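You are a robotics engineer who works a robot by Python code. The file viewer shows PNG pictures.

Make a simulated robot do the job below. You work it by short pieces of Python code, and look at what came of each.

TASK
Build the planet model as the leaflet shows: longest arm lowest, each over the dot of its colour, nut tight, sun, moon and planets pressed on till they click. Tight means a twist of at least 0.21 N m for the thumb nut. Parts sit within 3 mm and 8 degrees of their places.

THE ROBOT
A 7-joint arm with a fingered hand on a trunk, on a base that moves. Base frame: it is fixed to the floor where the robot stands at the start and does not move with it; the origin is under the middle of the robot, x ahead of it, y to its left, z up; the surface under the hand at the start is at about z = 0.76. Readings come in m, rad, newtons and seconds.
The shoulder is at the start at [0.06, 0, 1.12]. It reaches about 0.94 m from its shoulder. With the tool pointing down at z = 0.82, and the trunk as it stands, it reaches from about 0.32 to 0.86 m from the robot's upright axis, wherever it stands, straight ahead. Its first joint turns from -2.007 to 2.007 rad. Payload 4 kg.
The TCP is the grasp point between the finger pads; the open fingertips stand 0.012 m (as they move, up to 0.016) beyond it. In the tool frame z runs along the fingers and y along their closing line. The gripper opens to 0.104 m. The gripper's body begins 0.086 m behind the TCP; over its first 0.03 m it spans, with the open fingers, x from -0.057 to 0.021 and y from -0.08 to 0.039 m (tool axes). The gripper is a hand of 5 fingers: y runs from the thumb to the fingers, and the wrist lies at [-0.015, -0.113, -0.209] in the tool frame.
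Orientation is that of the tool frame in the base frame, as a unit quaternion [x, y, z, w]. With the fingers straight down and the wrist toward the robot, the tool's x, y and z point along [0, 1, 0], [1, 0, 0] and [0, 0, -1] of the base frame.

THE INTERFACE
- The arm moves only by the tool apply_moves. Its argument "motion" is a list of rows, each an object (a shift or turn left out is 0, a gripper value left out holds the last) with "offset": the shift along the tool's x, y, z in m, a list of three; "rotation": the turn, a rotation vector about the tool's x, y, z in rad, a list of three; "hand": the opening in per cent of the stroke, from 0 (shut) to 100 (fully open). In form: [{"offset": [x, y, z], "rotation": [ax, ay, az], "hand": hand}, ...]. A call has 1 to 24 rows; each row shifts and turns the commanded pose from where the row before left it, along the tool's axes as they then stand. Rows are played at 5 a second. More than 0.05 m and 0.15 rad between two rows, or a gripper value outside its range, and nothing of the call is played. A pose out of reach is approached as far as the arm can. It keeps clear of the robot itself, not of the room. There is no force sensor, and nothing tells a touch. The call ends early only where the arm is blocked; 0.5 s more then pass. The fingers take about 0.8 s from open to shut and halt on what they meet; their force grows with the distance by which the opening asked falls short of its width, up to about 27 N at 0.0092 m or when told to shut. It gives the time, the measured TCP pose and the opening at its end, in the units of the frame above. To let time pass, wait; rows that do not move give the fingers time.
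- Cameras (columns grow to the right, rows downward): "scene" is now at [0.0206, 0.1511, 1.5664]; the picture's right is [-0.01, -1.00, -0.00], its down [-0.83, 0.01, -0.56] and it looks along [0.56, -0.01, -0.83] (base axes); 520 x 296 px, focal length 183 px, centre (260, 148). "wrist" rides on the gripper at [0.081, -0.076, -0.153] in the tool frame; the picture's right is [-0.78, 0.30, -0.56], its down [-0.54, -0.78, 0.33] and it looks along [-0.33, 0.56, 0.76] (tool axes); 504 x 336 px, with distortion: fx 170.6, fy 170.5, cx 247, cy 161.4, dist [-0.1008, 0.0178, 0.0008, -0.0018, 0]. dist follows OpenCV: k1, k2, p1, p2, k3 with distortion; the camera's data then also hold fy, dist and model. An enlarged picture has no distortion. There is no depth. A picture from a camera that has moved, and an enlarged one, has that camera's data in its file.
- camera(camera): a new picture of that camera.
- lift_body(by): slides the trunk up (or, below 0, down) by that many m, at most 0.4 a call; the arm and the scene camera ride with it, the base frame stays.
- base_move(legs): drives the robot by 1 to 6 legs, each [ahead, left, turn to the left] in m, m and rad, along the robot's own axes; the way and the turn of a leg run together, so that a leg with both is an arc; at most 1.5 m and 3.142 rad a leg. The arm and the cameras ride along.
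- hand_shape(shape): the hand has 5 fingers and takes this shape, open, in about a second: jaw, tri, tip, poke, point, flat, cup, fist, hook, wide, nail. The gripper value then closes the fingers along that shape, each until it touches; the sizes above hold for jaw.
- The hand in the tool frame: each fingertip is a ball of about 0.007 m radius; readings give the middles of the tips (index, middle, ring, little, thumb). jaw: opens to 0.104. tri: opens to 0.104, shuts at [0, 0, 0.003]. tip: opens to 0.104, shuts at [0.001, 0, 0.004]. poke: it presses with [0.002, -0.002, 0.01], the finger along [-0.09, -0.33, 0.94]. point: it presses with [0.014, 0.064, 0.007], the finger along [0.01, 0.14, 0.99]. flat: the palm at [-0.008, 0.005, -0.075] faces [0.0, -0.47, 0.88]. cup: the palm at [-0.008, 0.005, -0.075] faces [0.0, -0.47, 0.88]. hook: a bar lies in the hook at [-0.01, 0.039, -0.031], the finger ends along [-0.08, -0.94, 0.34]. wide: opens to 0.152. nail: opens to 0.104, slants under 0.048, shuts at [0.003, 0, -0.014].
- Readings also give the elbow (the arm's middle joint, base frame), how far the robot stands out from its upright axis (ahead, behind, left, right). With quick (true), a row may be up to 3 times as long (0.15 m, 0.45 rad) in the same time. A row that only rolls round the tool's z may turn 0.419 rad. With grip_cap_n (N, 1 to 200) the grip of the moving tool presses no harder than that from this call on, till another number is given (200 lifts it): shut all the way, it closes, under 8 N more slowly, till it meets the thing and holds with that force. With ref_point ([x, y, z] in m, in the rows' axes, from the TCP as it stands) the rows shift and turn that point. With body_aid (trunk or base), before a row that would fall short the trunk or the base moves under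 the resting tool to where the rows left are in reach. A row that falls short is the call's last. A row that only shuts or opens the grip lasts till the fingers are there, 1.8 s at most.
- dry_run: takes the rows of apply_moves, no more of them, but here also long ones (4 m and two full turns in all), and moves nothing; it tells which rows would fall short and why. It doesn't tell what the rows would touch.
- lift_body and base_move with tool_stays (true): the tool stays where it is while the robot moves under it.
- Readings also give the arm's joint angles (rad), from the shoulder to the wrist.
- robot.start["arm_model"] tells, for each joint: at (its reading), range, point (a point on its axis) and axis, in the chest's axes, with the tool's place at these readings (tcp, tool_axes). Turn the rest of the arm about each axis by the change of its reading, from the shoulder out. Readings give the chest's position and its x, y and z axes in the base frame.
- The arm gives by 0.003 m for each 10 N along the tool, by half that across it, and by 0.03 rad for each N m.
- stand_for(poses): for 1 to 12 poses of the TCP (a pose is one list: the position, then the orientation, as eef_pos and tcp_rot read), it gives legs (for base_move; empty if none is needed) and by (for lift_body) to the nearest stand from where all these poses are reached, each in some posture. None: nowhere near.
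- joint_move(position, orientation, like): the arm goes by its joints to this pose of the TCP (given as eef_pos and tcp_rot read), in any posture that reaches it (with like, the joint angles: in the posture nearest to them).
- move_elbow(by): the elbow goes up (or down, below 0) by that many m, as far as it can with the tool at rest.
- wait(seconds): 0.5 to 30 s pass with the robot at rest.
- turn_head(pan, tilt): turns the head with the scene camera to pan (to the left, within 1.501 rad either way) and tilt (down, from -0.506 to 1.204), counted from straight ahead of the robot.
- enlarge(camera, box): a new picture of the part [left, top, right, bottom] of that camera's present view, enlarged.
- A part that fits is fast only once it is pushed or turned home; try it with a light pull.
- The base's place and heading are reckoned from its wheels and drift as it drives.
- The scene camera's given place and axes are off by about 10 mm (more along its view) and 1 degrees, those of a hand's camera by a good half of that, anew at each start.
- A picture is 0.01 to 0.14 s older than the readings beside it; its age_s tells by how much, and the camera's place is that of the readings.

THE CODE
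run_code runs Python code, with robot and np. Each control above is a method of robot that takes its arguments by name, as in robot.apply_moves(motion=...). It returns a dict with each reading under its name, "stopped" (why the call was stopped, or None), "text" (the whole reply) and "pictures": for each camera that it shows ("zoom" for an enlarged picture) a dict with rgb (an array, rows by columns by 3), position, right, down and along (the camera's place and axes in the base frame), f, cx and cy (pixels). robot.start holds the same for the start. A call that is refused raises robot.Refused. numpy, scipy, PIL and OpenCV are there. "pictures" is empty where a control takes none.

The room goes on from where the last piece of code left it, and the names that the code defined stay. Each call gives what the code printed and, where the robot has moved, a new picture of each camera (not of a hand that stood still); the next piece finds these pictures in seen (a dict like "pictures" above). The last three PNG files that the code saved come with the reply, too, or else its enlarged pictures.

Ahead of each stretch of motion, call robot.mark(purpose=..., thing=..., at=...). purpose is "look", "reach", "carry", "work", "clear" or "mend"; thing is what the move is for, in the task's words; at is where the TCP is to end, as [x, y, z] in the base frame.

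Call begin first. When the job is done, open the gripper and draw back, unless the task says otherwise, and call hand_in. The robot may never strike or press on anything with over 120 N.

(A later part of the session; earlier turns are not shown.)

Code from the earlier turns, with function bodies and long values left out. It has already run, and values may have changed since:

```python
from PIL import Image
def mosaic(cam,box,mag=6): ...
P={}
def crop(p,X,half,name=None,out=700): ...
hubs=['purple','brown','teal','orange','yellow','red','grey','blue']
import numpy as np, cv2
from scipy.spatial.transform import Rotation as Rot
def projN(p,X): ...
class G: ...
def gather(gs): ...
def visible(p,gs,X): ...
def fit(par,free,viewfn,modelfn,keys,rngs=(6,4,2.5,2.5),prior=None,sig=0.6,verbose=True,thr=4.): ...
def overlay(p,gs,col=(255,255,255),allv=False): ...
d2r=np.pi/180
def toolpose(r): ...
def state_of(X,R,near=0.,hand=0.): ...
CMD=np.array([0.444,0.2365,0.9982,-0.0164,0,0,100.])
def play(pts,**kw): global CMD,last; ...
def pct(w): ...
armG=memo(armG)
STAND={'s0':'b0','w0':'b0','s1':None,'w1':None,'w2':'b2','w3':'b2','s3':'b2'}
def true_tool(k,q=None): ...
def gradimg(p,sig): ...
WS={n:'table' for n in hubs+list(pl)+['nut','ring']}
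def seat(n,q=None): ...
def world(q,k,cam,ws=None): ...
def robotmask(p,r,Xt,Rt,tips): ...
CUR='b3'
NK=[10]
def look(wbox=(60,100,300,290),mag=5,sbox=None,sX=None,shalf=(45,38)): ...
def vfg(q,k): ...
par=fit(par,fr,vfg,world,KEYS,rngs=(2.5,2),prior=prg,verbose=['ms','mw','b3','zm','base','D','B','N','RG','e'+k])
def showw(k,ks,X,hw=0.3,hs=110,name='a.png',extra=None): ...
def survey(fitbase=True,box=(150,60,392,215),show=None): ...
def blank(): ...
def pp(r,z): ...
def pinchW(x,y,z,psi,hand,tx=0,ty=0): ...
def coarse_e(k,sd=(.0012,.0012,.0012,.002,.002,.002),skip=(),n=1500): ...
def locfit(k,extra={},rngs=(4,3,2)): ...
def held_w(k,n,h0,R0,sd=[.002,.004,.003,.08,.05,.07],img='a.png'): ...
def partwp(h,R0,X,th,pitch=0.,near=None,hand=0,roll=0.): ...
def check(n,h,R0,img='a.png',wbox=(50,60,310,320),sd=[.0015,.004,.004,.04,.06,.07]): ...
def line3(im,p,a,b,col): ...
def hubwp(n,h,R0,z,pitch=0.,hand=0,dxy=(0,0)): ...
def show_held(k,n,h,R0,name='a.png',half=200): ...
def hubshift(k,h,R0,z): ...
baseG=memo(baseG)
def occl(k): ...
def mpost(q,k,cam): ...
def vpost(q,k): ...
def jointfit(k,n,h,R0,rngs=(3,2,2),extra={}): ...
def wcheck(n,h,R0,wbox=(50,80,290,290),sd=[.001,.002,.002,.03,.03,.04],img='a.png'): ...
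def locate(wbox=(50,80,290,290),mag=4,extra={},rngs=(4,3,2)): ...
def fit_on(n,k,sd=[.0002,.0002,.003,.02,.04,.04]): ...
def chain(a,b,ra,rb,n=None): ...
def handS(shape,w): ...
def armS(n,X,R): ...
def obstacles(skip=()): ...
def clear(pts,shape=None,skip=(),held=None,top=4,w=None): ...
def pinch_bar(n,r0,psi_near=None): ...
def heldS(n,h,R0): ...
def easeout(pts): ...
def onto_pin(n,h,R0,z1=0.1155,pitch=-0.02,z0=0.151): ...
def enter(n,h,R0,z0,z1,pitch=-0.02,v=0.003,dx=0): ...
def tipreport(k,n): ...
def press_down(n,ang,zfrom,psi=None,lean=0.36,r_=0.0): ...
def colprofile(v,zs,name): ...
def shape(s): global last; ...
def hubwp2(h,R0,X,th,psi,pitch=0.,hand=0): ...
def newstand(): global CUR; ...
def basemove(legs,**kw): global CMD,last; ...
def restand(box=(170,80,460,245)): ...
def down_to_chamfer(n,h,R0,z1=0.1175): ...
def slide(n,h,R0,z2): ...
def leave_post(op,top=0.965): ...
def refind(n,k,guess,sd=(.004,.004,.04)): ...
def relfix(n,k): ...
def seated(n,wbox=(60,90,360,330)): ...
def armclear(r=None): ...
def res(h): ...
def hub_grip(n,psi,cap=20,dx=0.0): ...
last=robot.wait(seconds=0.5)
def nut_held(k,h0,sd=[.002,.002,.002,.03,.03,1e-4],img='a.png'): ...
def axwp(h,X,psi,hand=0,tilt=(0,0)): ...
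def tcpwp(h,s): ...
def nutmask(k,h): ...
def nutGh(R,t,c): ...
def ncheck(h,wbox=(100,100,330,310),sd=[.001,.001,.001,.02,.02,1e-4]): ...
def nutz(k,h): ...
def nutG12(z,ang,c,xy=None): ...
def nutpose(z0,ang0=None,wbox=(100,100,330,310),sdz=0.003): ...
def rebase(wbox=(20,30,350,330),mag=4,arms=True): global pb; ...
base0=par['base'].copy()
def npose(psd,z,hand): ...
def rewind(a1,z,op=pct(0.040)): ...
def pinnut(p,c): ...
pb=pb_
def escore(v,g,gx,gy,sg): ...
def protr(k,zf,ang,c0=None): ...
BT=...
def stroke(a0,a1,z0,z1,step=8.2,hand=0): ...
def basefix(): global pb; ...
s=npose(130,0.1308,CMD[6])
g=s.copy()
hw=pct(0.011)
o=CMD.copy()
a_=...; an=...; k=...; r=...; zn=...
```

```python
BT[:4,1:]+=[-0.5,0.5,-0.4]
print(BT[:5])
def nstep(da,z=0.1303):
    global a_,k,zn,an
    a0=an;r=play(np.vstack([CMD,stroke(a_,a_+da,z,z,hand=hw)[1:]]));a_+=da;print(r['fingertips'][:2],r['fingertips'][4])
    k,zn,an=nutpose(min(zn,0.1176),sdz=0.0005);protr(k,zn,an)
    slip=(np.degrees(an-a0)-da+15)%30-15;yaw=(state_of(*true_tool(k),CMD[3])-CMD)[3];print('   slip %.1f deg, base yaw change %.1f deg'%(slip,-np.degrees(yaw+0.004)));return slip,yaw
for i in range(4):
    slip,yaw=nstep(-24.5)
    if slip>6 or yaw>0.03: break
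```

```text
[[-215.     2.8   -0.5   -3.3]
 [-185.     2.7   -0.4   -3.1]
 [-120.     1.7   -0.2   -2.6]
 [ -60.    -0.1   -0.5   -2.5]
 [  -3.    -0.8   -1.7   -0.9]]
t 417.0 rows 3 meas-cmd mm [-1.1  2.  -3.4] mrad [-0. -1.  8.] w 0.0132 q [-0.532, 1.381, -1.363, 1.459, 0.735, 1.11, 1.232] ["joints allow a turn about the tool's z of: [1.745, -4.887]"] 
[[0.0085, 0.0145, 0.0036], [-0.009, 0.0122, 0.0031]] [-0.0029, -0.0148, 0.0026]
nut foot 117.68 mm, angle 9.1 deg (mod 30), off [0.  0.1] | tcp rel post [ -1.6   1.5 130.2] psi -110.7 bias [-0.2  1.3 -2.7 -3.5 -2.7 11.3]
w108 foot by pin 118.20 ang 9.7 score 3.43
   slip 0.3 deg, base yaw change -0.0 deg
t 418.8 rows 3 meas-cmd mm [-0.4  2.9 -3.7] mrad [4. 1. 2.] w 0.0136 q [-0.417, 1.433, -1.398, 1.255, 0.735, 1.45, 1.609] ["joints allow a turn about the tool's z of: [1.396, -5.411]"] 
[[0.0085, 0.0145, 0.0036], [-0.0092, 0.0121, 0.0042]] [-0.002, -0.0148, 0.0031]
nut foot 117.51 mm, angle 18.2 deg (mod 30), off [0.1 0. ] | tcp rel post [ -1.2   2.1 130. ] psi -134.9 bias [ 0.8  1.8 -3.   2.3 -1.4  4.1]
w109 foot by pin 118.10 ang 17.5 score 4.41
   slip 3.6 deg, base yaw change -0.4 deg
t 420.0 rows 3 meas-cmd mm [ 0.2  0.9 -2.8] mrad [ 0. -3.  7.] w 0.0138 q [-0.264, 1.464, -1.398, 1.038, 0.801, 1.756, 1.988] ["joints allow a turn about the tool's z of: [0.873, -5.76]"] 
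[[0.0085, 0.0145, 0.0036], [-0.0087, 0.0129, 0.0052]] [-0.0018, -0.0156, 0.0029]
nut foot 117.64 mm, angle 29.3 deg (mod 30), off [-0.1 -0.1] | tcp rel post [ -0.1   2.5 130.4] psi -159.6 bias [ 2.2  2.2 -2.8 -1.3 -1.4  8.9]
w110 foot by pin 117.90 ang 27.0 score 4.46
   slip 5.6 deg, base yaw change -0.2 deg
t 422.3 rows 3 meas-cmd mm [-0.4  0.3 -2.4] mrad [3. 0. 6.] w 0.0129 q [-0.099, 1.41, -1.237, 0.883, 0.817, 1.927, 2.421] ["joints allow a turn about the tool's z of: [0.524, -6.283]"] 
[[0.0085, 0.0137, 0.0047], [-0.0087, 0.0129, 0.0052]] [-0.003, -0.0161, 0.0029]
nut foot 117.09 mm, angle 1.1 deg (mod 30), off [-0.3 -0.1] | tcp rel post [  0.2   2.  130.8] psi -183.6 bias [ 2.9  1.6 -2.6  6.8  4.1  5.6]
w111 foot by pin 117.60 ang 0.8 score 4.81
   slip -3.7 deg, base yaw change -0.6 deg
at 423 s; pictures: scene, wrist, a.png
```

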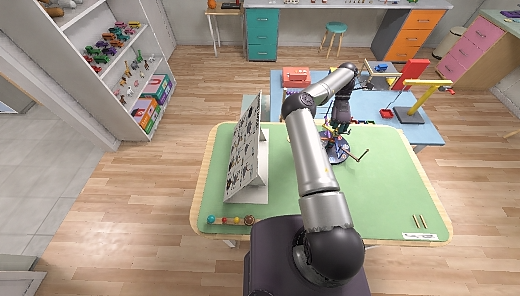

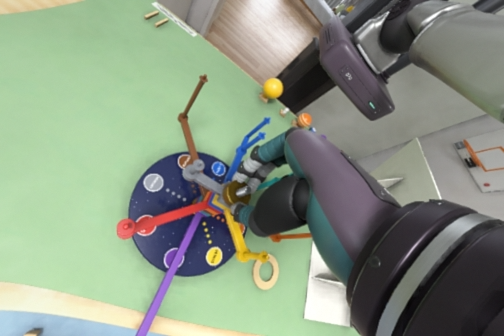

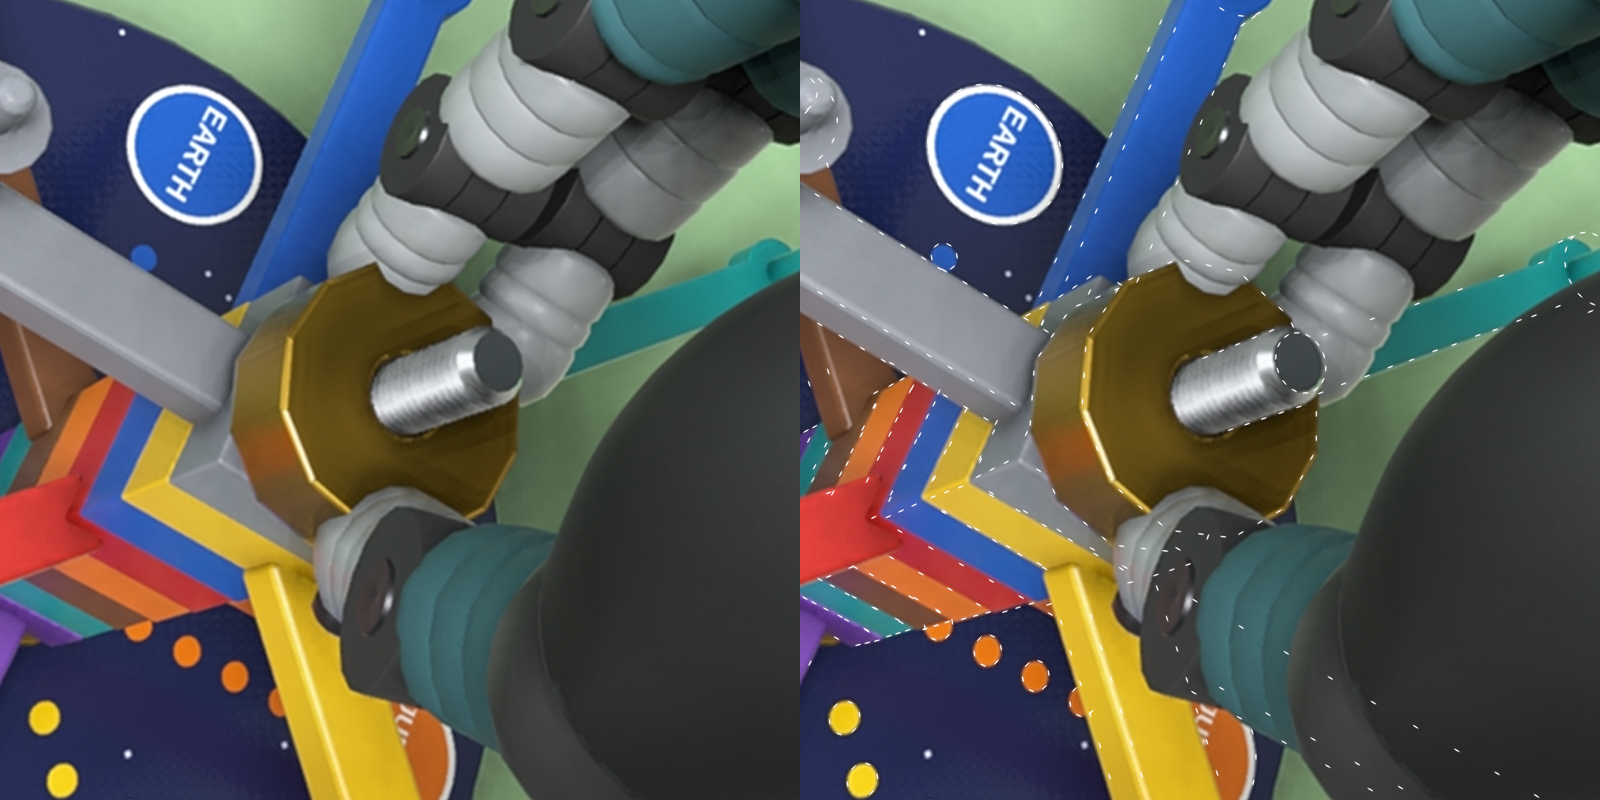

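```python
o=CMD.copy();o[6]=pct(0.040);play(np.vstack([CMD,o]))
k=rebase(arms=True);print('total base shift',((par['base']-base0)*1e3)[[0,1,3]])
pts=rewind(130,0.1300);play(pts)
ks=basefix()
k,zn,an=nutpose(0.1173,sdz=0.0005);protr(k,zn,an)
```

```text
t 424.3 rows 1 meas-cmd mm [-1.2 -1.1 -2.8] mrad [0. 3. 6.] w 0.0408 q [-0.098, 1.408, -1.237, 0.881, 0.817, 1.93, 2.423] ["joints allow a turn about the tool's z of: [0.524, -6.283]"] 
e [-2.1143  2.5848 -2.1    -0.9291 -0.9022 -3.0875] base moved [ 0.1603 -3.0569 -5.177 ]
BIAS mm [ 2.6 -1.7 -1.7] mrad [-0.1  4.4  6.3]
purple off seat mm [0.3 0.  0. ] yaw,roll,pitch mrad [ 3. -1.  6.]
brown off seat mm [0.2 0.  0.5] yaw,roll,pitch mrad [-1. 28. 29.]
teal off seat mm [ 0.2 -0.  -0.7] yaw,roll,pitch mrad [ -0. -39.  22.]
orange off seat mm [-0.4  0.2  1. ] yaw,roll,pitch mrad [ -7. -78.  65.]
yellow off seat mm [-0.  -0.1  0.1] yaw,roll,pitch mrad [ -8. -10.  -7.]
red off seat mm [ 0.4 -0.1 -0.2] yaw,roll,pitch mrad [ -4.  32. -24.]
grey off seat mm [ 0.3 -0.3  0.3] yaw,roll,pitch mrad [-9. 15.  1.]
blue off seat mm [ 0.6 -0.3  0.3] yaw,roll,pitch mrad [-1. -2. 36.]
total base shift [  3.9026  -6.1481 -31.9221]
t 429.6 rows 18 meas-cmd mm [ 0.9  0.5 -1.6] mrad [-4.  3.  3.] w 0.0406 q [0.698, 1.22, 0.632, 0.84, -0.248, 1.754, -2.519] ["joints allow a turn about the tool's z of: [5.934, -0.698]"] 
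e [ 0.4 -0.5  0.6  0.7 -1.5 -0.7] base moved mm/mrad [-0.3  0.2 -2.7]
total base shift [  3.5994  -5.9708 -34.6177]
nut foot 117.84 mm, angle 29.9 deg (mod 30), off [-0.1 -0.3] | tcp rel post [  1.1   3.2 129.8] psi 129.6 bias [ 1.9 -0.7 -1.8 -6.5  3.2  0.8]
w114 foot by pin 117.70 ang 29.6 score 5.71
at 430 s; pictures: scene, wrist, a.png
```

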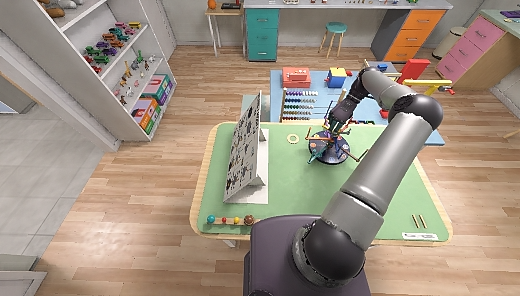

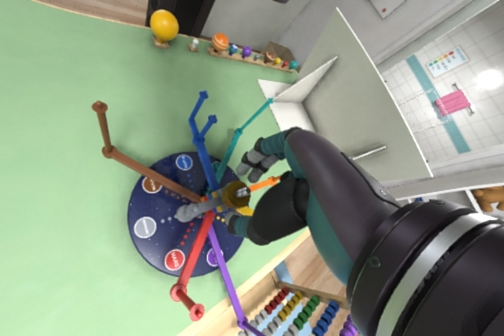

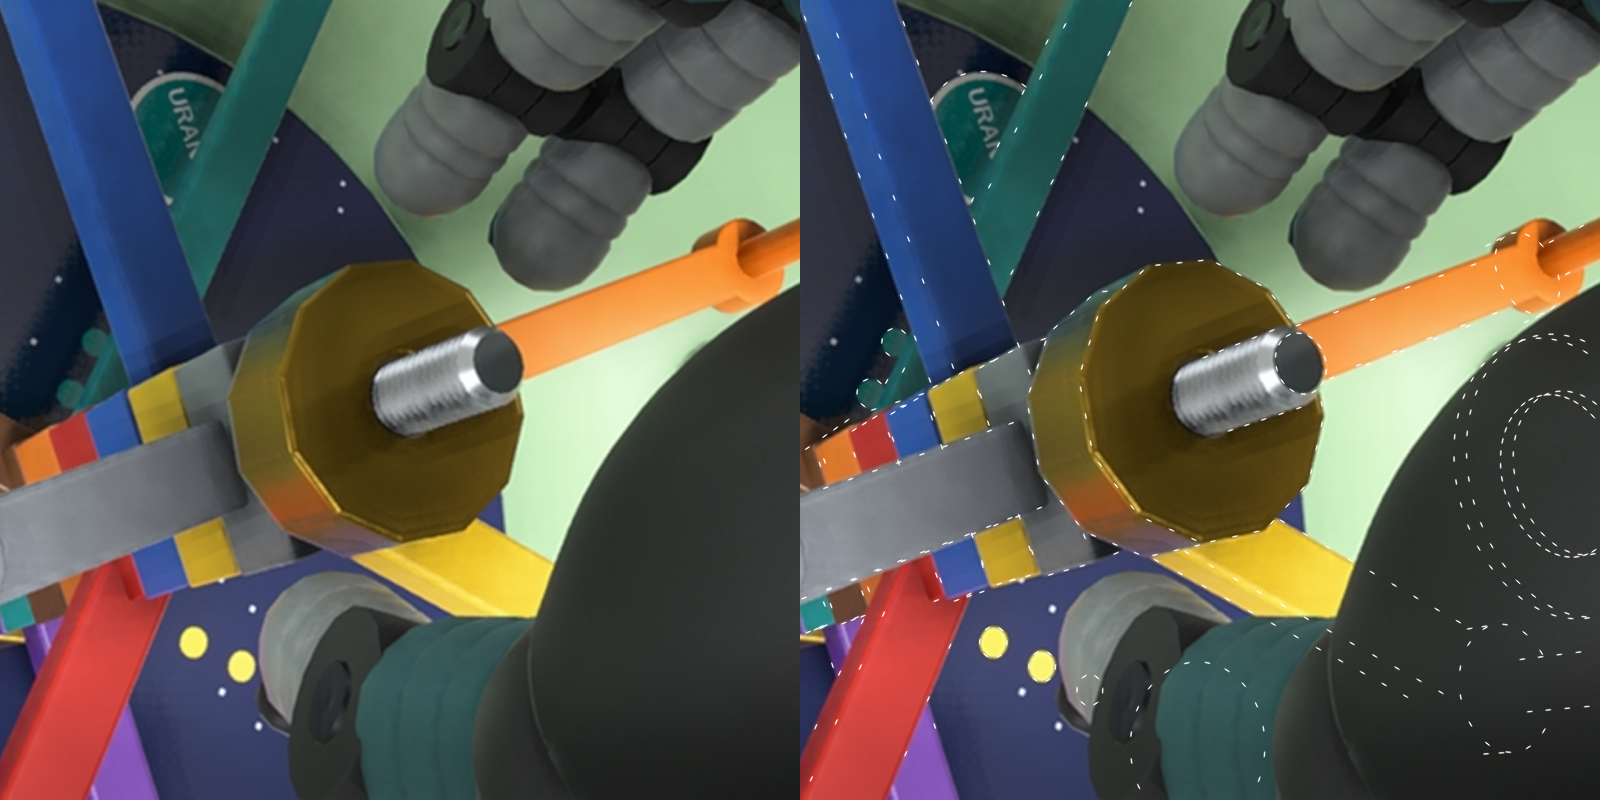

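```python
BT[4:,1:]=[[-0.4,-0.6,-1.6],[-0.5,-1.0,-1.3],[0.7,-1.5,-1.5],[1.7,-2.0,-1.8],[1.7,-2.4,-1.8]]
BT[:3,2]+=0.3
hw=pct(0.011);a_=130
s=npose(130,0.1296,CMD[6]);g=s.copy();g[6]=hw
r=play(np.vstack([CMD,s,g]));print(r['fingertips'])
k,zn,an=nutpose(0.1175,sdz=0.0005)
def nstep(da,z=0.1294):
    global a_,k,zn,an
    a0=an;r=play(np.vstack([CMD,stroke(a_,a_+da,z,z,hand=hw)[1:]]));a_+=da;print(r['fingertips'][:2],r['fingertips'][4])
    k,zn,an=nutpose(min(zn,0.1174),sdz=0.0005);protr(k,zn,an)
    slip=(np.degrees(an-a0)-da+10)%30-10;yaw=(state_of(*true_tool(k),CMD[3])-CMD)[3];print('   slip %.1f deg, base yaw change %.1f deg'%(slip,-np.degrees(yaw+0.004)));return slip,yaw
for i in range(4):
    slip,yaw=nstep(-41)
    if slip>6.5 or yaw>0.03: break
```

```text
t 431.2 rows 2 meas-cmd mm [ 1.4 -0.1 -2.1] mrad [-4.  3. -1.] w 0.0203 q [0.698, 1.223, 0.632, 0.834, -0.25, 1.756, -2.524] ["joints allow a turn about the tool's z of: [5.934, -0.698]"] 
[[0.0092, 0.0168, 0.0025], [-0.0076, 0.0149, 0.0021], [-0.0255, -0.0071, -0.0617], [-0.0352, -0.0077, -0.0684], [-0.0019, -0.0177, 0.0021]]
nut foot 117.14 mm, angle 5.8 deg (mod 30), off [-0.  0.] | tcp rel post [  2.    0.9 129.2] psi 129.7 bias [ 3.5 -1.  -2.1 -6.1  3.6 -0.9]
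t 432.9 rows 5 meas-cmd mm [ 1.1  0.2 -0.6] mrad [-3. -2.  2.] w 0.0162 q [0.878, 1.103, 0.627, 1.103, 0.017, 1.346, -2.039] ["joints allow a turn about the tool's z of: [5.236, -1.396]"] 
[[0.0092, 0.0149, 0.004], [-0.0089, 0.0125, 0.0024]] [-0.0023, -0.0156, 0.0018]
nut foot 116.25 mm, angle 8.9 deg (mod 30), off [-0.1  0. ] | tcp rel post [  2.7  -1.9 129.9] psi 89.0 bias [ 3.4 -3.4 -1.   0.   3.8 -3.9]
w116 foot by pin 117.70 ang 9.3 score 3.83
   slip 14.1 deg, base yaw change -0.2 deg
at 437 s; pictures: scene, wrist, a.png
```

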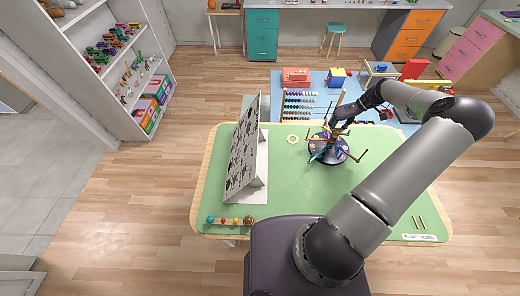

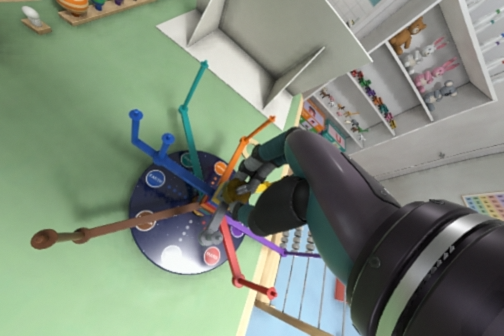

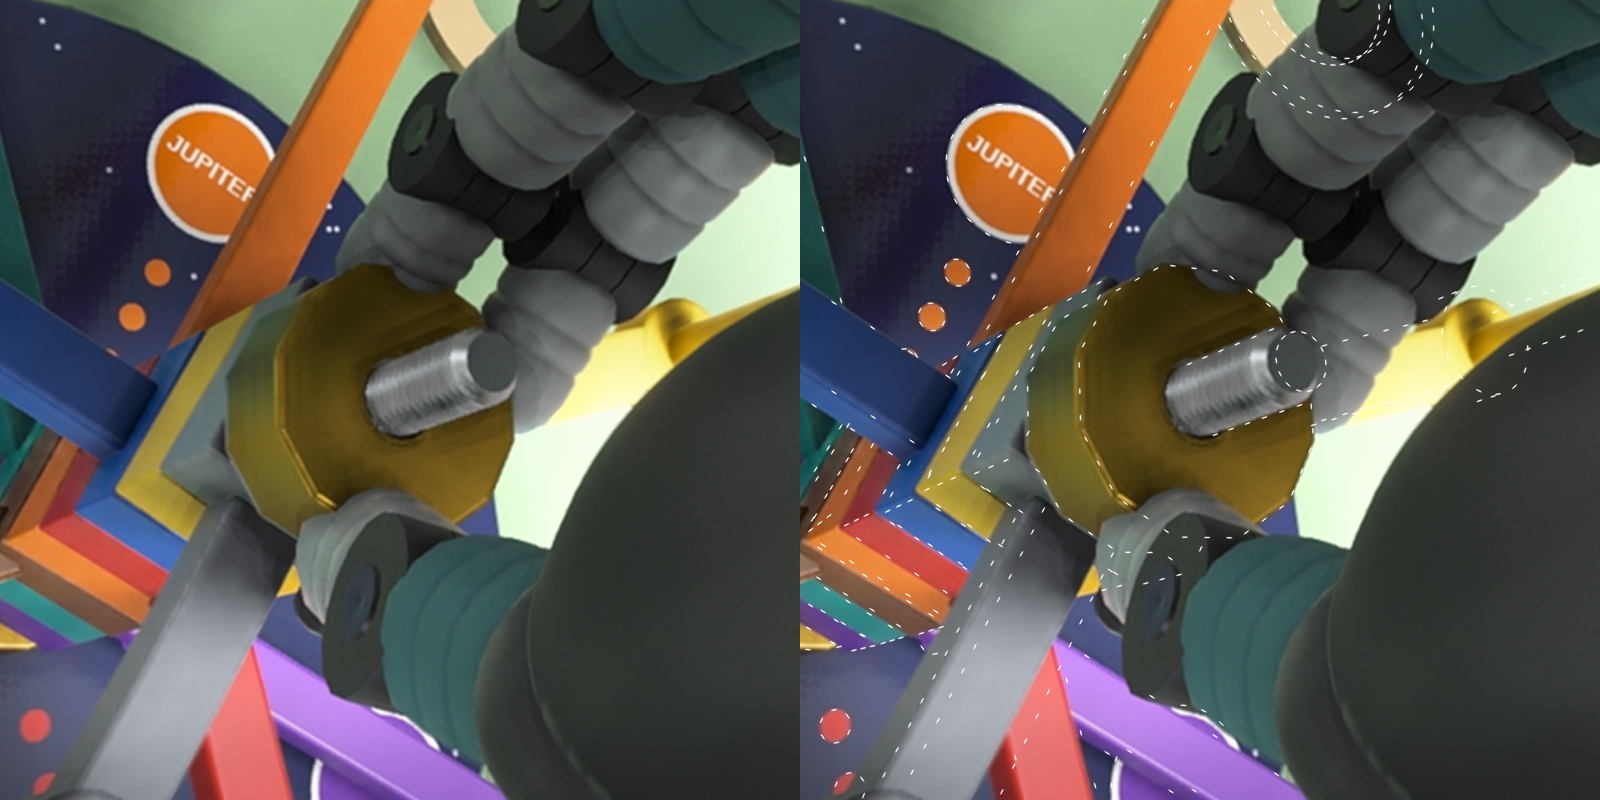

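```python
BT[5:7,1:]+=[1.5,-1.0,0.2]
for i in range(2): slip,yaw=nstep(-14)
```

```text
t 437.9 rows 2 meas-cmd mm [ 0.6  0.2 -1.2] mrad [-5. -1.  6.] w 0.0145 q [0.93, 1.045, 0.614, 1.227, 0.098, 1.166, -1.897] ["joints allow a turn about the tool's z of: [5.061, -1.745]"] 
[[0.0092, 0.0149, 0.004], [-0.0096, 0.0115, 0.0035]] [-0.0019, -0.0145, 0.002]
nut foot 115.28 mm, angle 1.3 deg (mod 30), off [-0.   0.1] | tcp rel post [ -1.5  -1.7 131.8] psi 74.5 bias [ 0.3 -4.   1.2 -8.2 -1.4  2. ]
w117 foot by pin 120.60 ang 1.2 score 2.68
   slip 6.4 deg, base yaw change 0.2 deg
t 441.2 rows 2 meas-cmd mm [ 0.2  0.3 -1.1] mrad [-1.  1.  2.] w 0.0137 q [0.974, 0.984, 0.606, 1.353, 0.18, 0.976, -1.772] ["joints allow a turn about the tool's z of: [4.712, -1.92]"] 
[[0.0092, 0.0149, 0.004], [-0.0091, 0.0119, 0.0027]] [-0.0014, -0.0139, 0.0031]
nut foot 115.20 mm, angle 5.2 deg (mod 30), off [-0.1  0.2] | tcp rel post [  1.3  -2.4 129.9] psi 61.0 bias [ 2.7 -4.6 -0.7  0.8  0.2 -8.9]
w118 foot by pin 117.40 ang 6.0 score 2.88
   slip 17.8 deg, base yaw change -0.3 deg
at 441 s; pictures: scene, wrist, a.png
```

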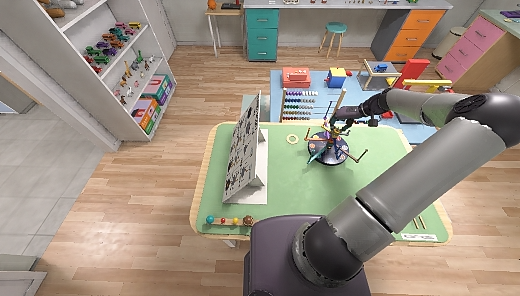

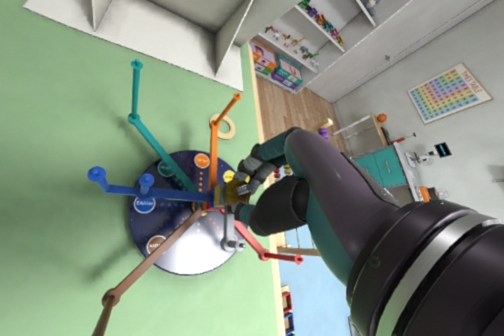

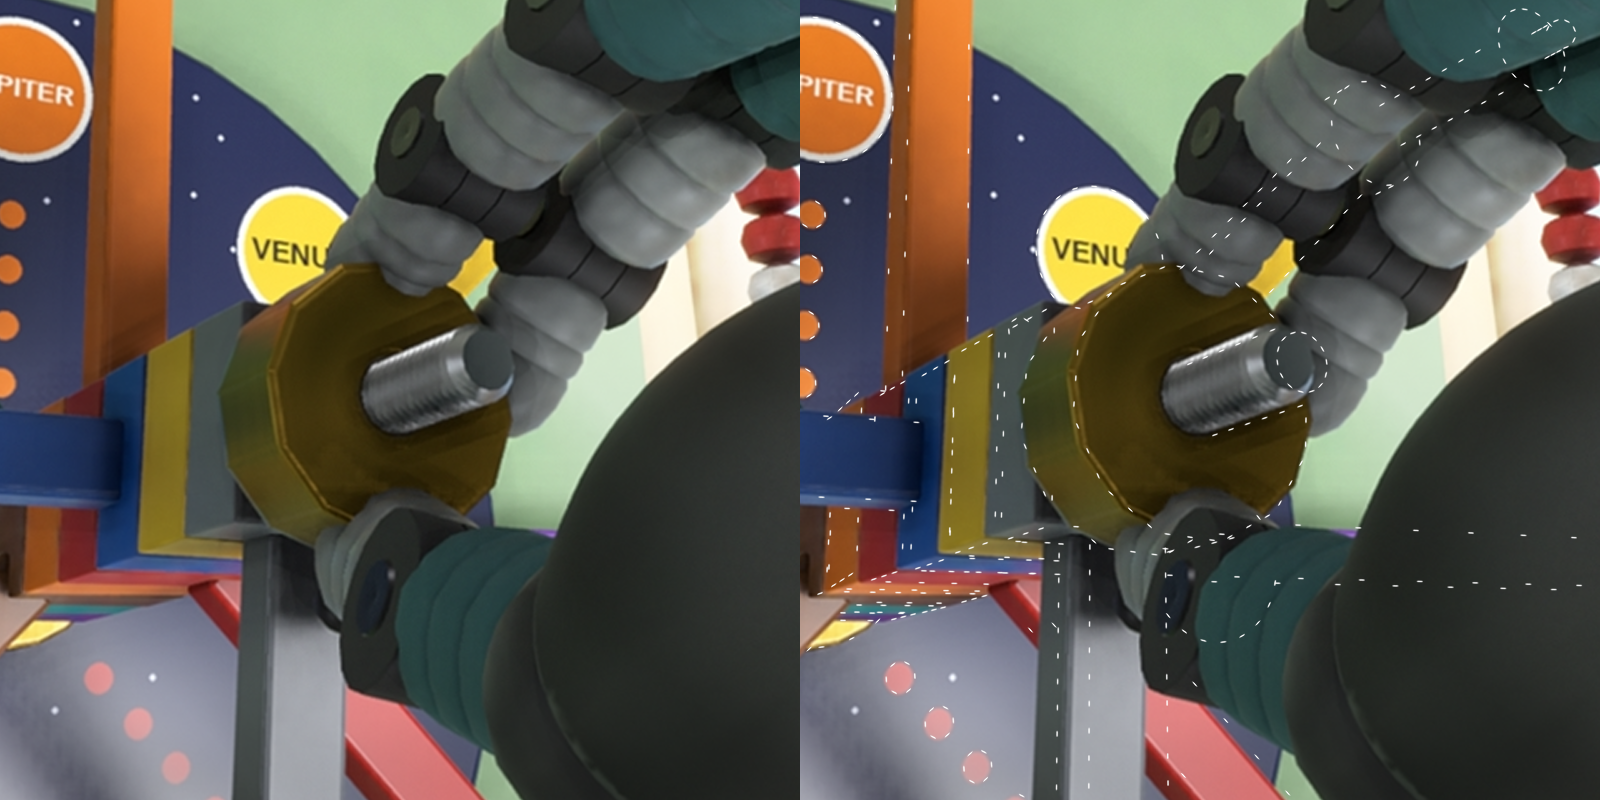

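```python
def basetilt(k,z=0.117,ang=0.0,img=None):
    "view pose free against disk, pin and nut only; returns the base's pose change seen from the arm's readings"
    def md(q,kk,c):
        g=G(np.eye(3),pb+[0,0,0.1472],c);g.circ([0,0,0],0.0029,24,3.0)
        return [baseG(q['base'],q['B'],c),nutG12(q['nz'][0],q['nz'][1],c),g]+[occ(n_,q,c) for n_ in hubs]
    def occ(n_,q,c):
        return armG(n_,seat(n_,q)+q['d'+n_],q['D'],q['LH'+n_],c)
    q=dict(par,nz=np.array([z,ang]))
    q=fit(q,{'e'+k:0.02,'nz':[.002,.1],**{'d'+n_:[.0003,.0003,.0005,.03,.03,.03] for n_ in hubs}},vfg,md,[k],rngs=(14,8,5,3,2),verbose=False,thr=3)
    X,R=true_tool(k,q);s=state_of(X,R,CMD[3]);print(k,'foot %.2f ang %.1f'%(q['nz'][0]*1e3,np.degrees(q['nz'][1])%30),'tcp rel',np.round((X-pb)*1e3,1),'bias',np.round((s-P[k]['cmd'])[:6]*1e3,1))
    print('  arms dz',[round(q['d'+n_][2]*1e3,1) for n_ in ['purple','teal','brown','orange','red','blue','yellow','grey']],'pitch',[round(q['d'+n_][5]*1e3) for n_ in ['purple','teal','brown','orange','red','blue','yellow','grey']])
    if img: v=vfg(q,k);qq=crop(v,pb+[0,0,0.1],480,out=1100);Image.fromarray(overlay(qq,md(q,k,qq['position']))).save(img)
    return q
k,_=look(wbox=(60,80,330,320),mag=5);par['e'+k]=par['ew118'].copy()
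q=basetilt(k,0.117,5*d2r,'a.png')
```

```text
w119 foot 118.13 ang 5.0 tcp rel [  3.2  -2.4 129.3] bias [ 4.6 -4.6 -1.3  6.   1.2  2.4]
  arms dz [np.float64(-0.1), np.float64(-0.6), np.float64(0.4), np.float64(1.2), np.float64(-0.2), np.float64(0.5), np.float64(0.2), np.float64(0.1)] pitch [-7, -1, 4, 49, -11, 16, 0, 9]
at 441 s; pictures: a.png
```

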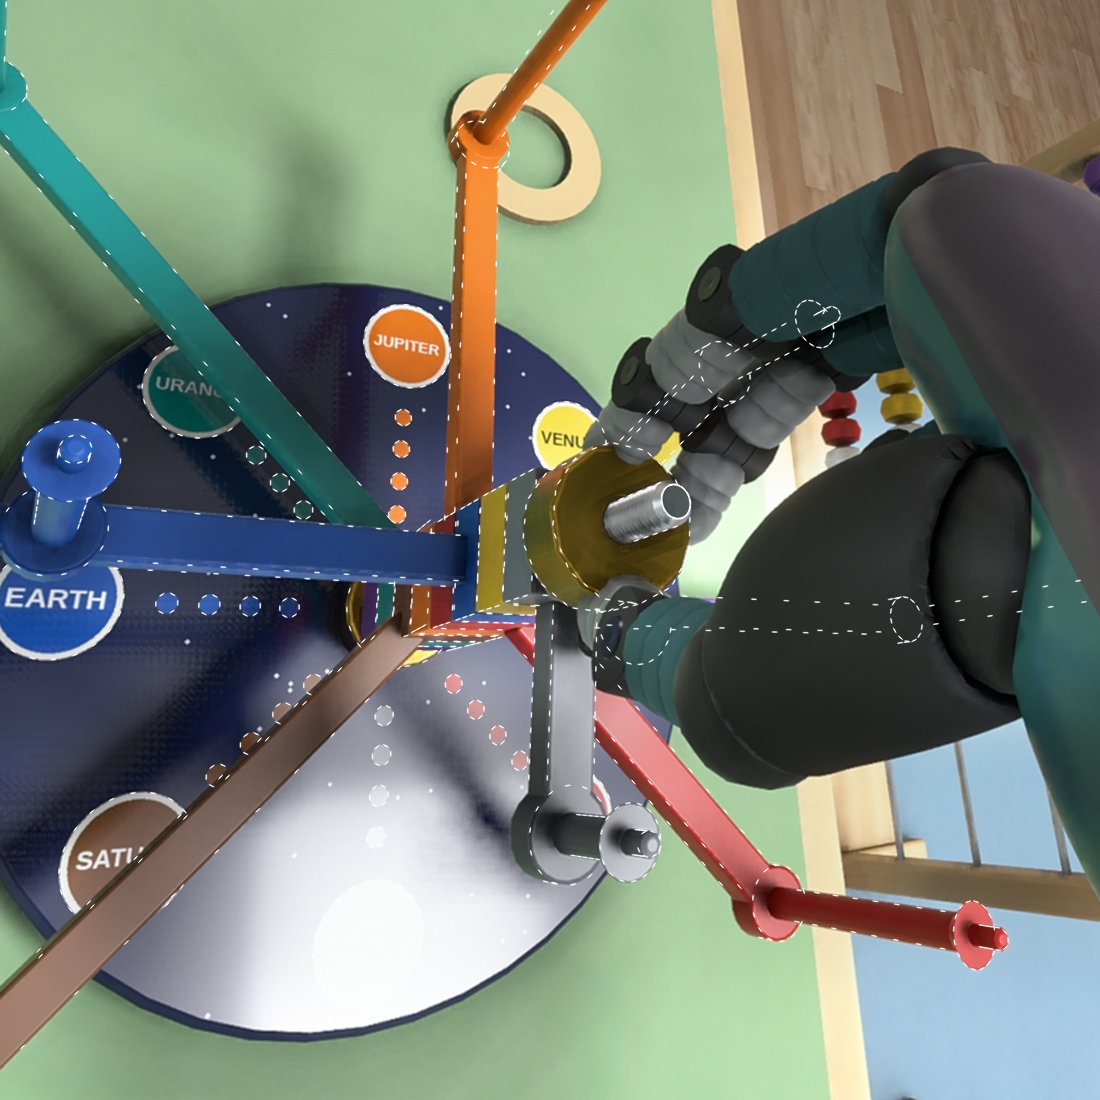

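```python
for n_ in hubs: par['d'+n_]=np.zeros(6)
def nlook(z=0.1175,img='a.png'):
    global k,an,zn
    k,_=look(wbox=(60,80,330,320),mag=5);locfit(k);v=vfg(par,k);gx,gy=gradimg(v,1.5);o=[]
    for ang in np.arange(0,30,1.5)*d2r:
        for z_ in np.arange(0.116,0.119,0.0005):
            g=nutG12(z_,ang,v['position']);X_,T_,W_=gather([g]);ok=visible(v,[g],X_)
            uv=projN(v,X_[ok]);t=projN(v,X_[ok]+T_[ok]*1e-4)-uv;t/=np.linalg.norm(t,axis=1,keepdims=True);i=uv.astype(int)
            o.append((np.sqrt(np.minimum(30,1.5*np.linalg.norm(gx[i[:,1],i[:,0]]*-t[:,1:2]+gy[i[:,1],i[:,0]]*t[:,0:1],axis=1))).sum(),z_,ang))
    _,z_,ang=max(o)
    def md(q,kk,c):
        g=G(np.eye(3),pb+[0,0,0.1472],c);g.circ([0,0,0],0.0029,24,3.0)
        return [baseG(q['base'],q['B'],c),nutG12(q['nz'][0],q['nz'][1],c),g]+[armG(n_,seat(n_,q)+q['d'+n_],q['D'],q['LH'+n_],c) for n_ in hubs]
    q=fit(dict(par,nz=np.array([z_,ang])),{'e'+k:0.02,'nz':[.002,.1],**{'d'+n_:[.0002,.0002,.0003,.02,.005,.01] for n_ in hubs}},vfg,md,[k],rngs=(6,4,3,2),verbose=False,thr=3)
    par['e'+k]=q['e'+k];X,R=true_tool(k,q);s=state_of(X,R,CMD[3]);zn,an=q['nz'];c=R.T@(pb+[0,0,zn+.009]-X);t=np.array(last['fingertips'])
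    print(k,'foot %.2f ang %.1f'%(zn*1e3,np.degrees(an)%30),'tcp rel',np.round((X-pb)*1e3,1),'bias',np.round((s-CMD)[:6]*1e3,1),'tip radii',np.round(np.linalg.norm(t[[0,1,4],:2]-c[:2],axis=1)*1e3,1))
    print('  arms yaw',[int(q['d'+n_][3]*1e3) for n_ in ['purple','teal','brown','orange','red','blue','yellow','grey']],'pitch',[int(q['d'+n_][5]*1e3) for n_ in ['purple','teal','brown','orange','red','blue','yellow','grey']])
    v=vfg(q,k);qq=crop(v,pb+[0,0,0.124],190,out=800);Image.fromarray(np.hstack([qq['rgb'],overlay(qq,md(q,k,qq['position']))])).save(img)
    return s
s=CMD.copy();s[:2]+=[-0.0022,0.0018];s[2]-=0.0003;s[6]=0
r=play(np.vstack([CMD,s,s]));print(r['fingertips'])
s_=nlook()
```

```text
t 442.1 rows 2 meas-cmd mm [ 1.3 -0.6 -3. ] mrad [-3.  2. -1.] w 0.0108 q [0.979, 0.981, 0.607, 1.367, 0.182, 0.965, -1.773] ["joints allow a turn about the tool's z of: [4.712, -1.92]"] 
[[0.0083, 0.0147, 0.0036], [-0.0105, 0.01, 0.0037], [-0.0251, -0.0037, -0.0656], [-0.0353, -0.0044, -0.0702], [-0.0056, -0.0121, 0.0021]]
w120 foot 115.82 ang 24.2 tcp rel [ -1.9  -0.8 130.5] bias [ 1.7 -4.8  0.2 -5.5  0.  -2.4] tip radii [16.2 12.5 14.4]
  arms yaw [0, 9, -3, 1, 1, 7, -6, 8] pitch [1, -1, 1, -2, 7, 3, 0, -4]
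at 444 s; pictures: scene, wrist, a.png
```

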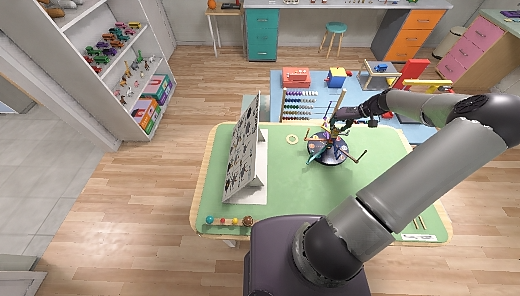

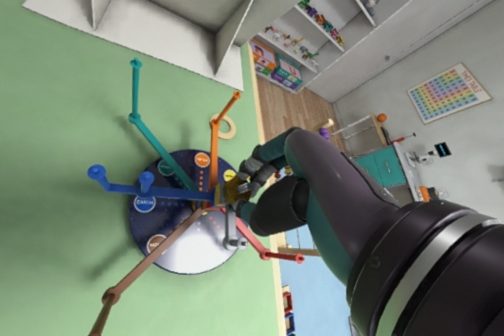

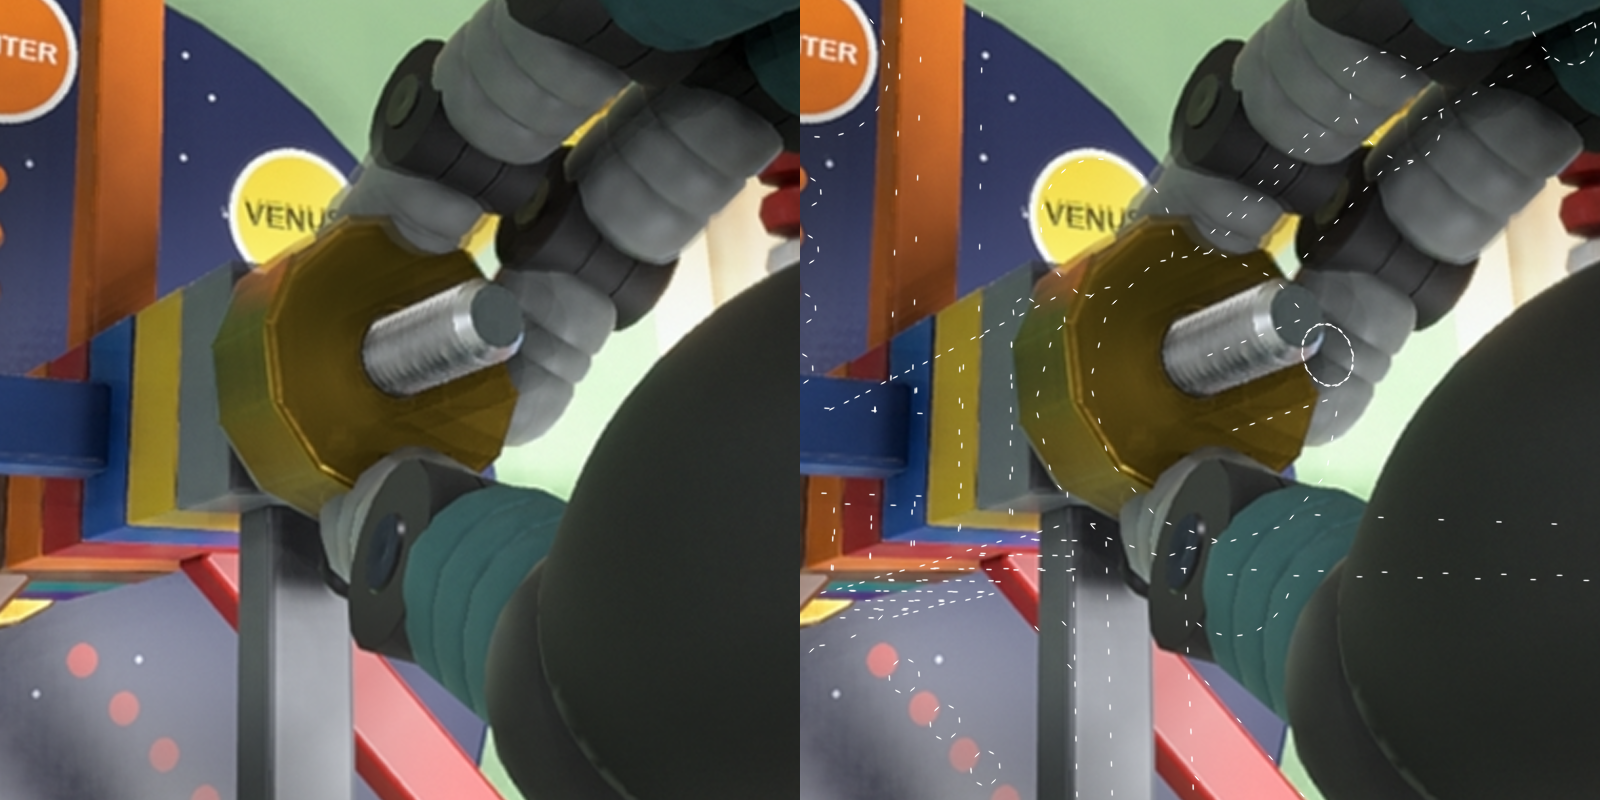

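```python
last=robot.wait(seconds=0.5);print(last['gripper_width'],last['fingertips'],np.round((state_of(*toolpose(last),CMD[3])-CMD)[:6]*1e3,1))
ks,q=survey(fitbase=True,box=(190,110,400,232));print('total base shift',((q['base']-base0)*1e3)[[0,1,3]])
q2=fit(q,{'base':[.004,.004,.002,.03,.02,.02]},vfg,lambda q,kk,c:[baseG(q['base'],q['B'],c)],[ks],rngs=(6,3,2),verbose=False);print((q2['base']-base0)*1e3)
v=vfg(q,ks);qq=crop(v,pb+[0,0,0.05],220,out=800);im1=overlay(qq,world(q,ks,qq['position']))
k,_=look(wbox=(60,80,330,320),mag=5)
qq=crop(vfg(par,k),pb+[0,0,0.1],400,out=800)
Image.fromarray(np.hstack([im1,overlay(qq,world(q,k,qq['position']))])).save('a.png')
```

```text
0.0103 [[0.0081, 0.0162, 0.0033], [-0.0096, 0.0069, 0.0024], [-0.0252, -0.0038, -0.0658], [-0.036, -0.0052, -0.0709], [-0.0022, -0.0128, 0.0025]] [ 1.  -0.7 -2.7 -3.2  0.  -0. ]
e [ 1.1 -0.8 -0.2  2.9  1.5 -1.4] base moved mm/mrad [ 6.6 -3.9 -0.1]
total base shift [ 10.1927  -9.8388 -34.7072]
[  9.8475  -9.6612   0.248  -35.9467  -5.7041  -4.5291]
at 444 s; pictures: scene, wrist, a.png
```

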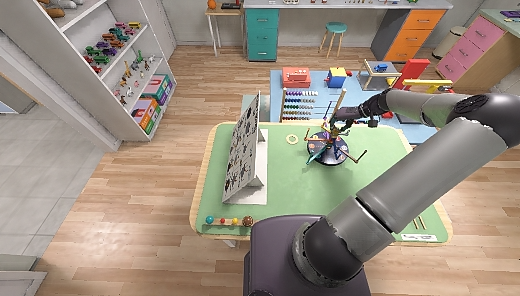

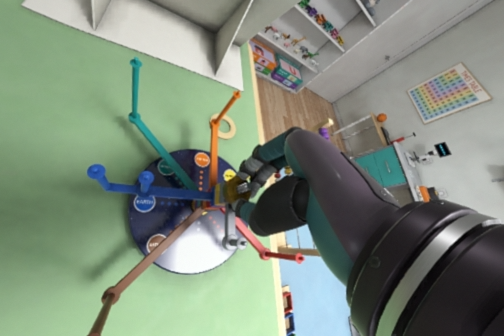

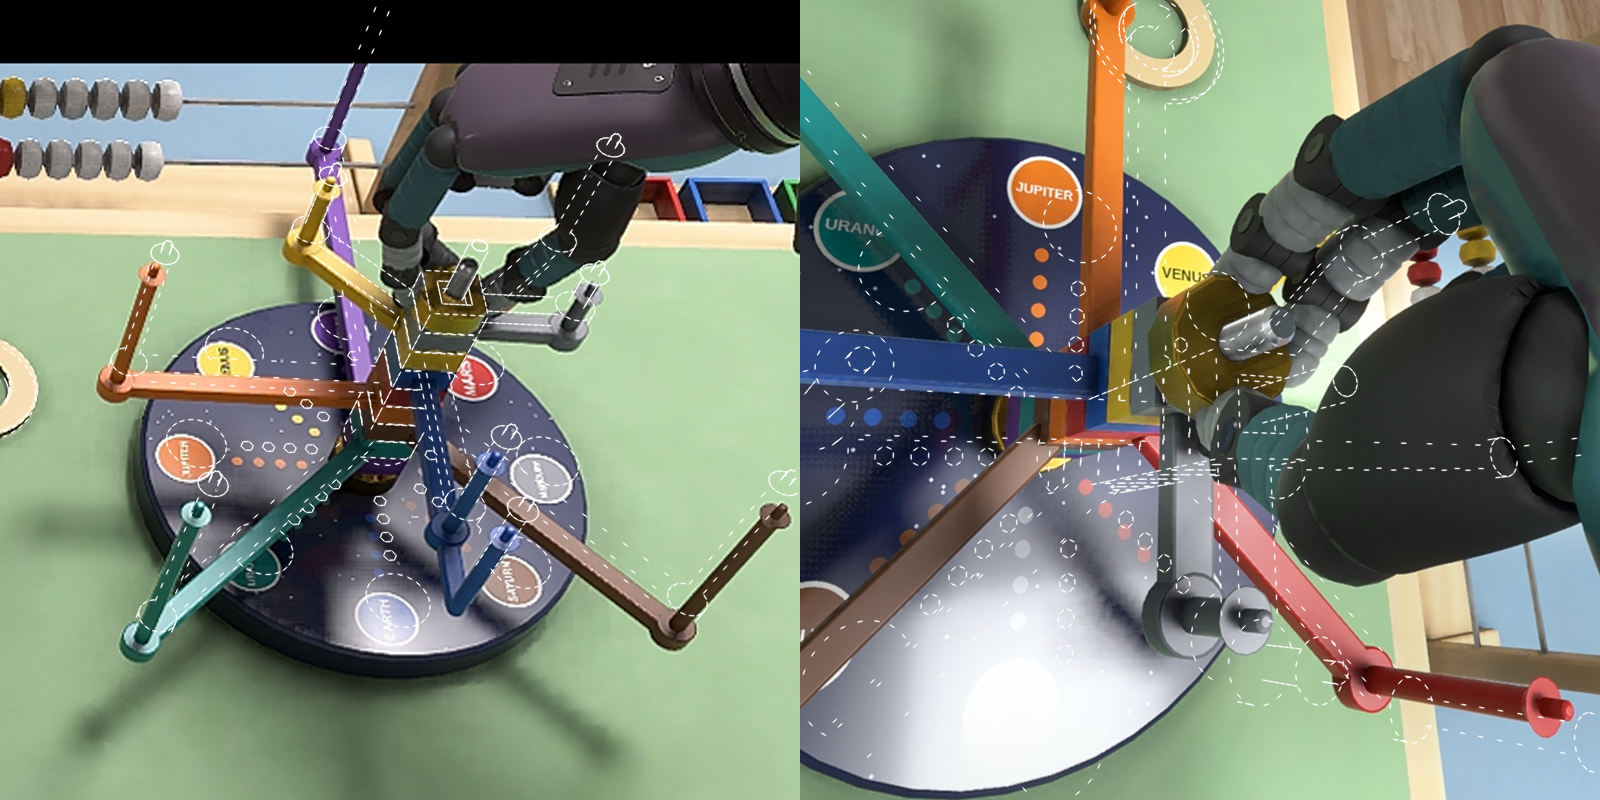

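```python
o=CMD.copy();o[6]=pct(0.040);r=play(np.vstack([CMD,o]))
def basefix(sd=(.005,.005,.04),show=None):
    global pb
    NK[0]+=1;ks='s%d'%NK[0];P[ks]=mosaic('scene',(190,100,400,232),6);STAND[ks]=CUR;par['e'+ks]=np.zeros(6);P[ks]['cs']=0.5;P[ks]['ws']=dict(WS)
    X,R=toolpose(last);P[ks]['mask']=robotmask(vfg(par,ks),last,X,R,np.array(last['fingertips']))
    v=vfg(par,ks);gs=[baseG(par['base'],par['B'],v['position'])]+[armG(n_,seat(n_)+par['d'+n_],par['D'],par['LH'+n_],v['position']) for n_ in hubs]
    X_,T_,W_=gather(gs);ok=visible(v,gs,X_)&(W_>0.25);X_,T_,W_=X_[ok]-pb,T_[ok],W_[ok];i=np.random.RandomState(0).choice(len(X_),min(600,len(X_)),replace=False);X_,T_,W_=X_[i],T_[i],W_[i]
    rs=np.random.RandomState(0);mu=np.zeros(3);cov=np.diag(np.array(sd)**2)
    for sg in(1.5,1.2,1.0,0.8):
        gx,gy=gradimg(v,sg);H=rs.multivariate_normal(mu,cov,6000 if sg>1.4 else 1500);Rs=Rot.from_rotvec(np.c_[np.zeros((len(H),2)),H[:,2]]).as_matrix()
        Y=np.einsum('nij,mj->nmi',Rs,X_)+pb+np.c_[H[:,:2],np.zeros(len(H))][:,None];uv=projN(v,Y);t=projN(v,X_+pb+T_*1e-4)-projN(v,X_+pb);t/=np.linalg.norm(t,axis=1,keepdims=True)+1e-12
        ii=np.clip(uv.astype(int),0,[gx.shape[1]-1,gx.shape[0]-1]);a=np.linalg.norm(gx[ii[...,1],ii[...,0]]*-t[:,1:2]+gy[ii[...,1],ii[...,0]]*t[:,0:1],axis=2)*sg
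        sc=(np.sqrt(np.minimum(a,30))*W_).sum(1);top=H[np.argsort(-sc)[:20]];mu=top[:5].mean(0);cov=np.cov(top.T)*0.7+np.diag([1e-4,1e-4,1e-3])**2
    q=dict(par);q['base']=par['base']+[mu[0],mu[1],0,mu[2],0,0]
    q=fit(q,{'e'+ks:[.001]*3+[.0015]*3,'base':[.003,.003,0,.02,0,0]},vfg,world,[ks],rngs=(4,3,2),verbose=False)
    print('e',np.round(q['e'+ks]*1e3,1),'base moved',((q['base']-par['base'])*1e3)[[0,1,3]],'total',((q['base']-base0)*1e3)[[0,1,3]]);par.update(q);pb=par['base'][:3].copy()
    if show: qq=crop(vfg(par,ks),pb+[0,0,0.05],220,out=800);Image.fromarray(overlay(qq,world(par,ks,qq['position']))).save(show)
    return ks
ks=basefix(show='b.png')
s_=nlook()
```

```text
t 445.7 rows 1 meas-cmd mm [ 1.2  1.7 -0.9] mrad [ 1.  2. -1.] w 0.0421 q [0.977, 0.979, 0.609, 1.367, 0.182, 0.967, -1.773] ["joints allow a turn about the tool's z of: [4.712, -1.92]"] 
e [ 0.7 -1.4  0.3  0.2  1.4 -0.9] base moved [-5.2101  3.8876 -8.8694] total [ -1.6107  -2.0832 -43.4871]
w124 foot 117.53 ang 14.4 tcp rel [  2.3  -2.  129. ] bias [ 0.7 -2.  -1.2 -1.9  2.4  1.9] tip radii [27.1 29.2 29.4]
  arms yaw [3, 4, -1, 11, -3, -6, -11, -13] pitch [3, 12, 8, -4, -10, 22, -2, 0]
at 446 s; pictures: scene, wrist, b.png, a.png
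```

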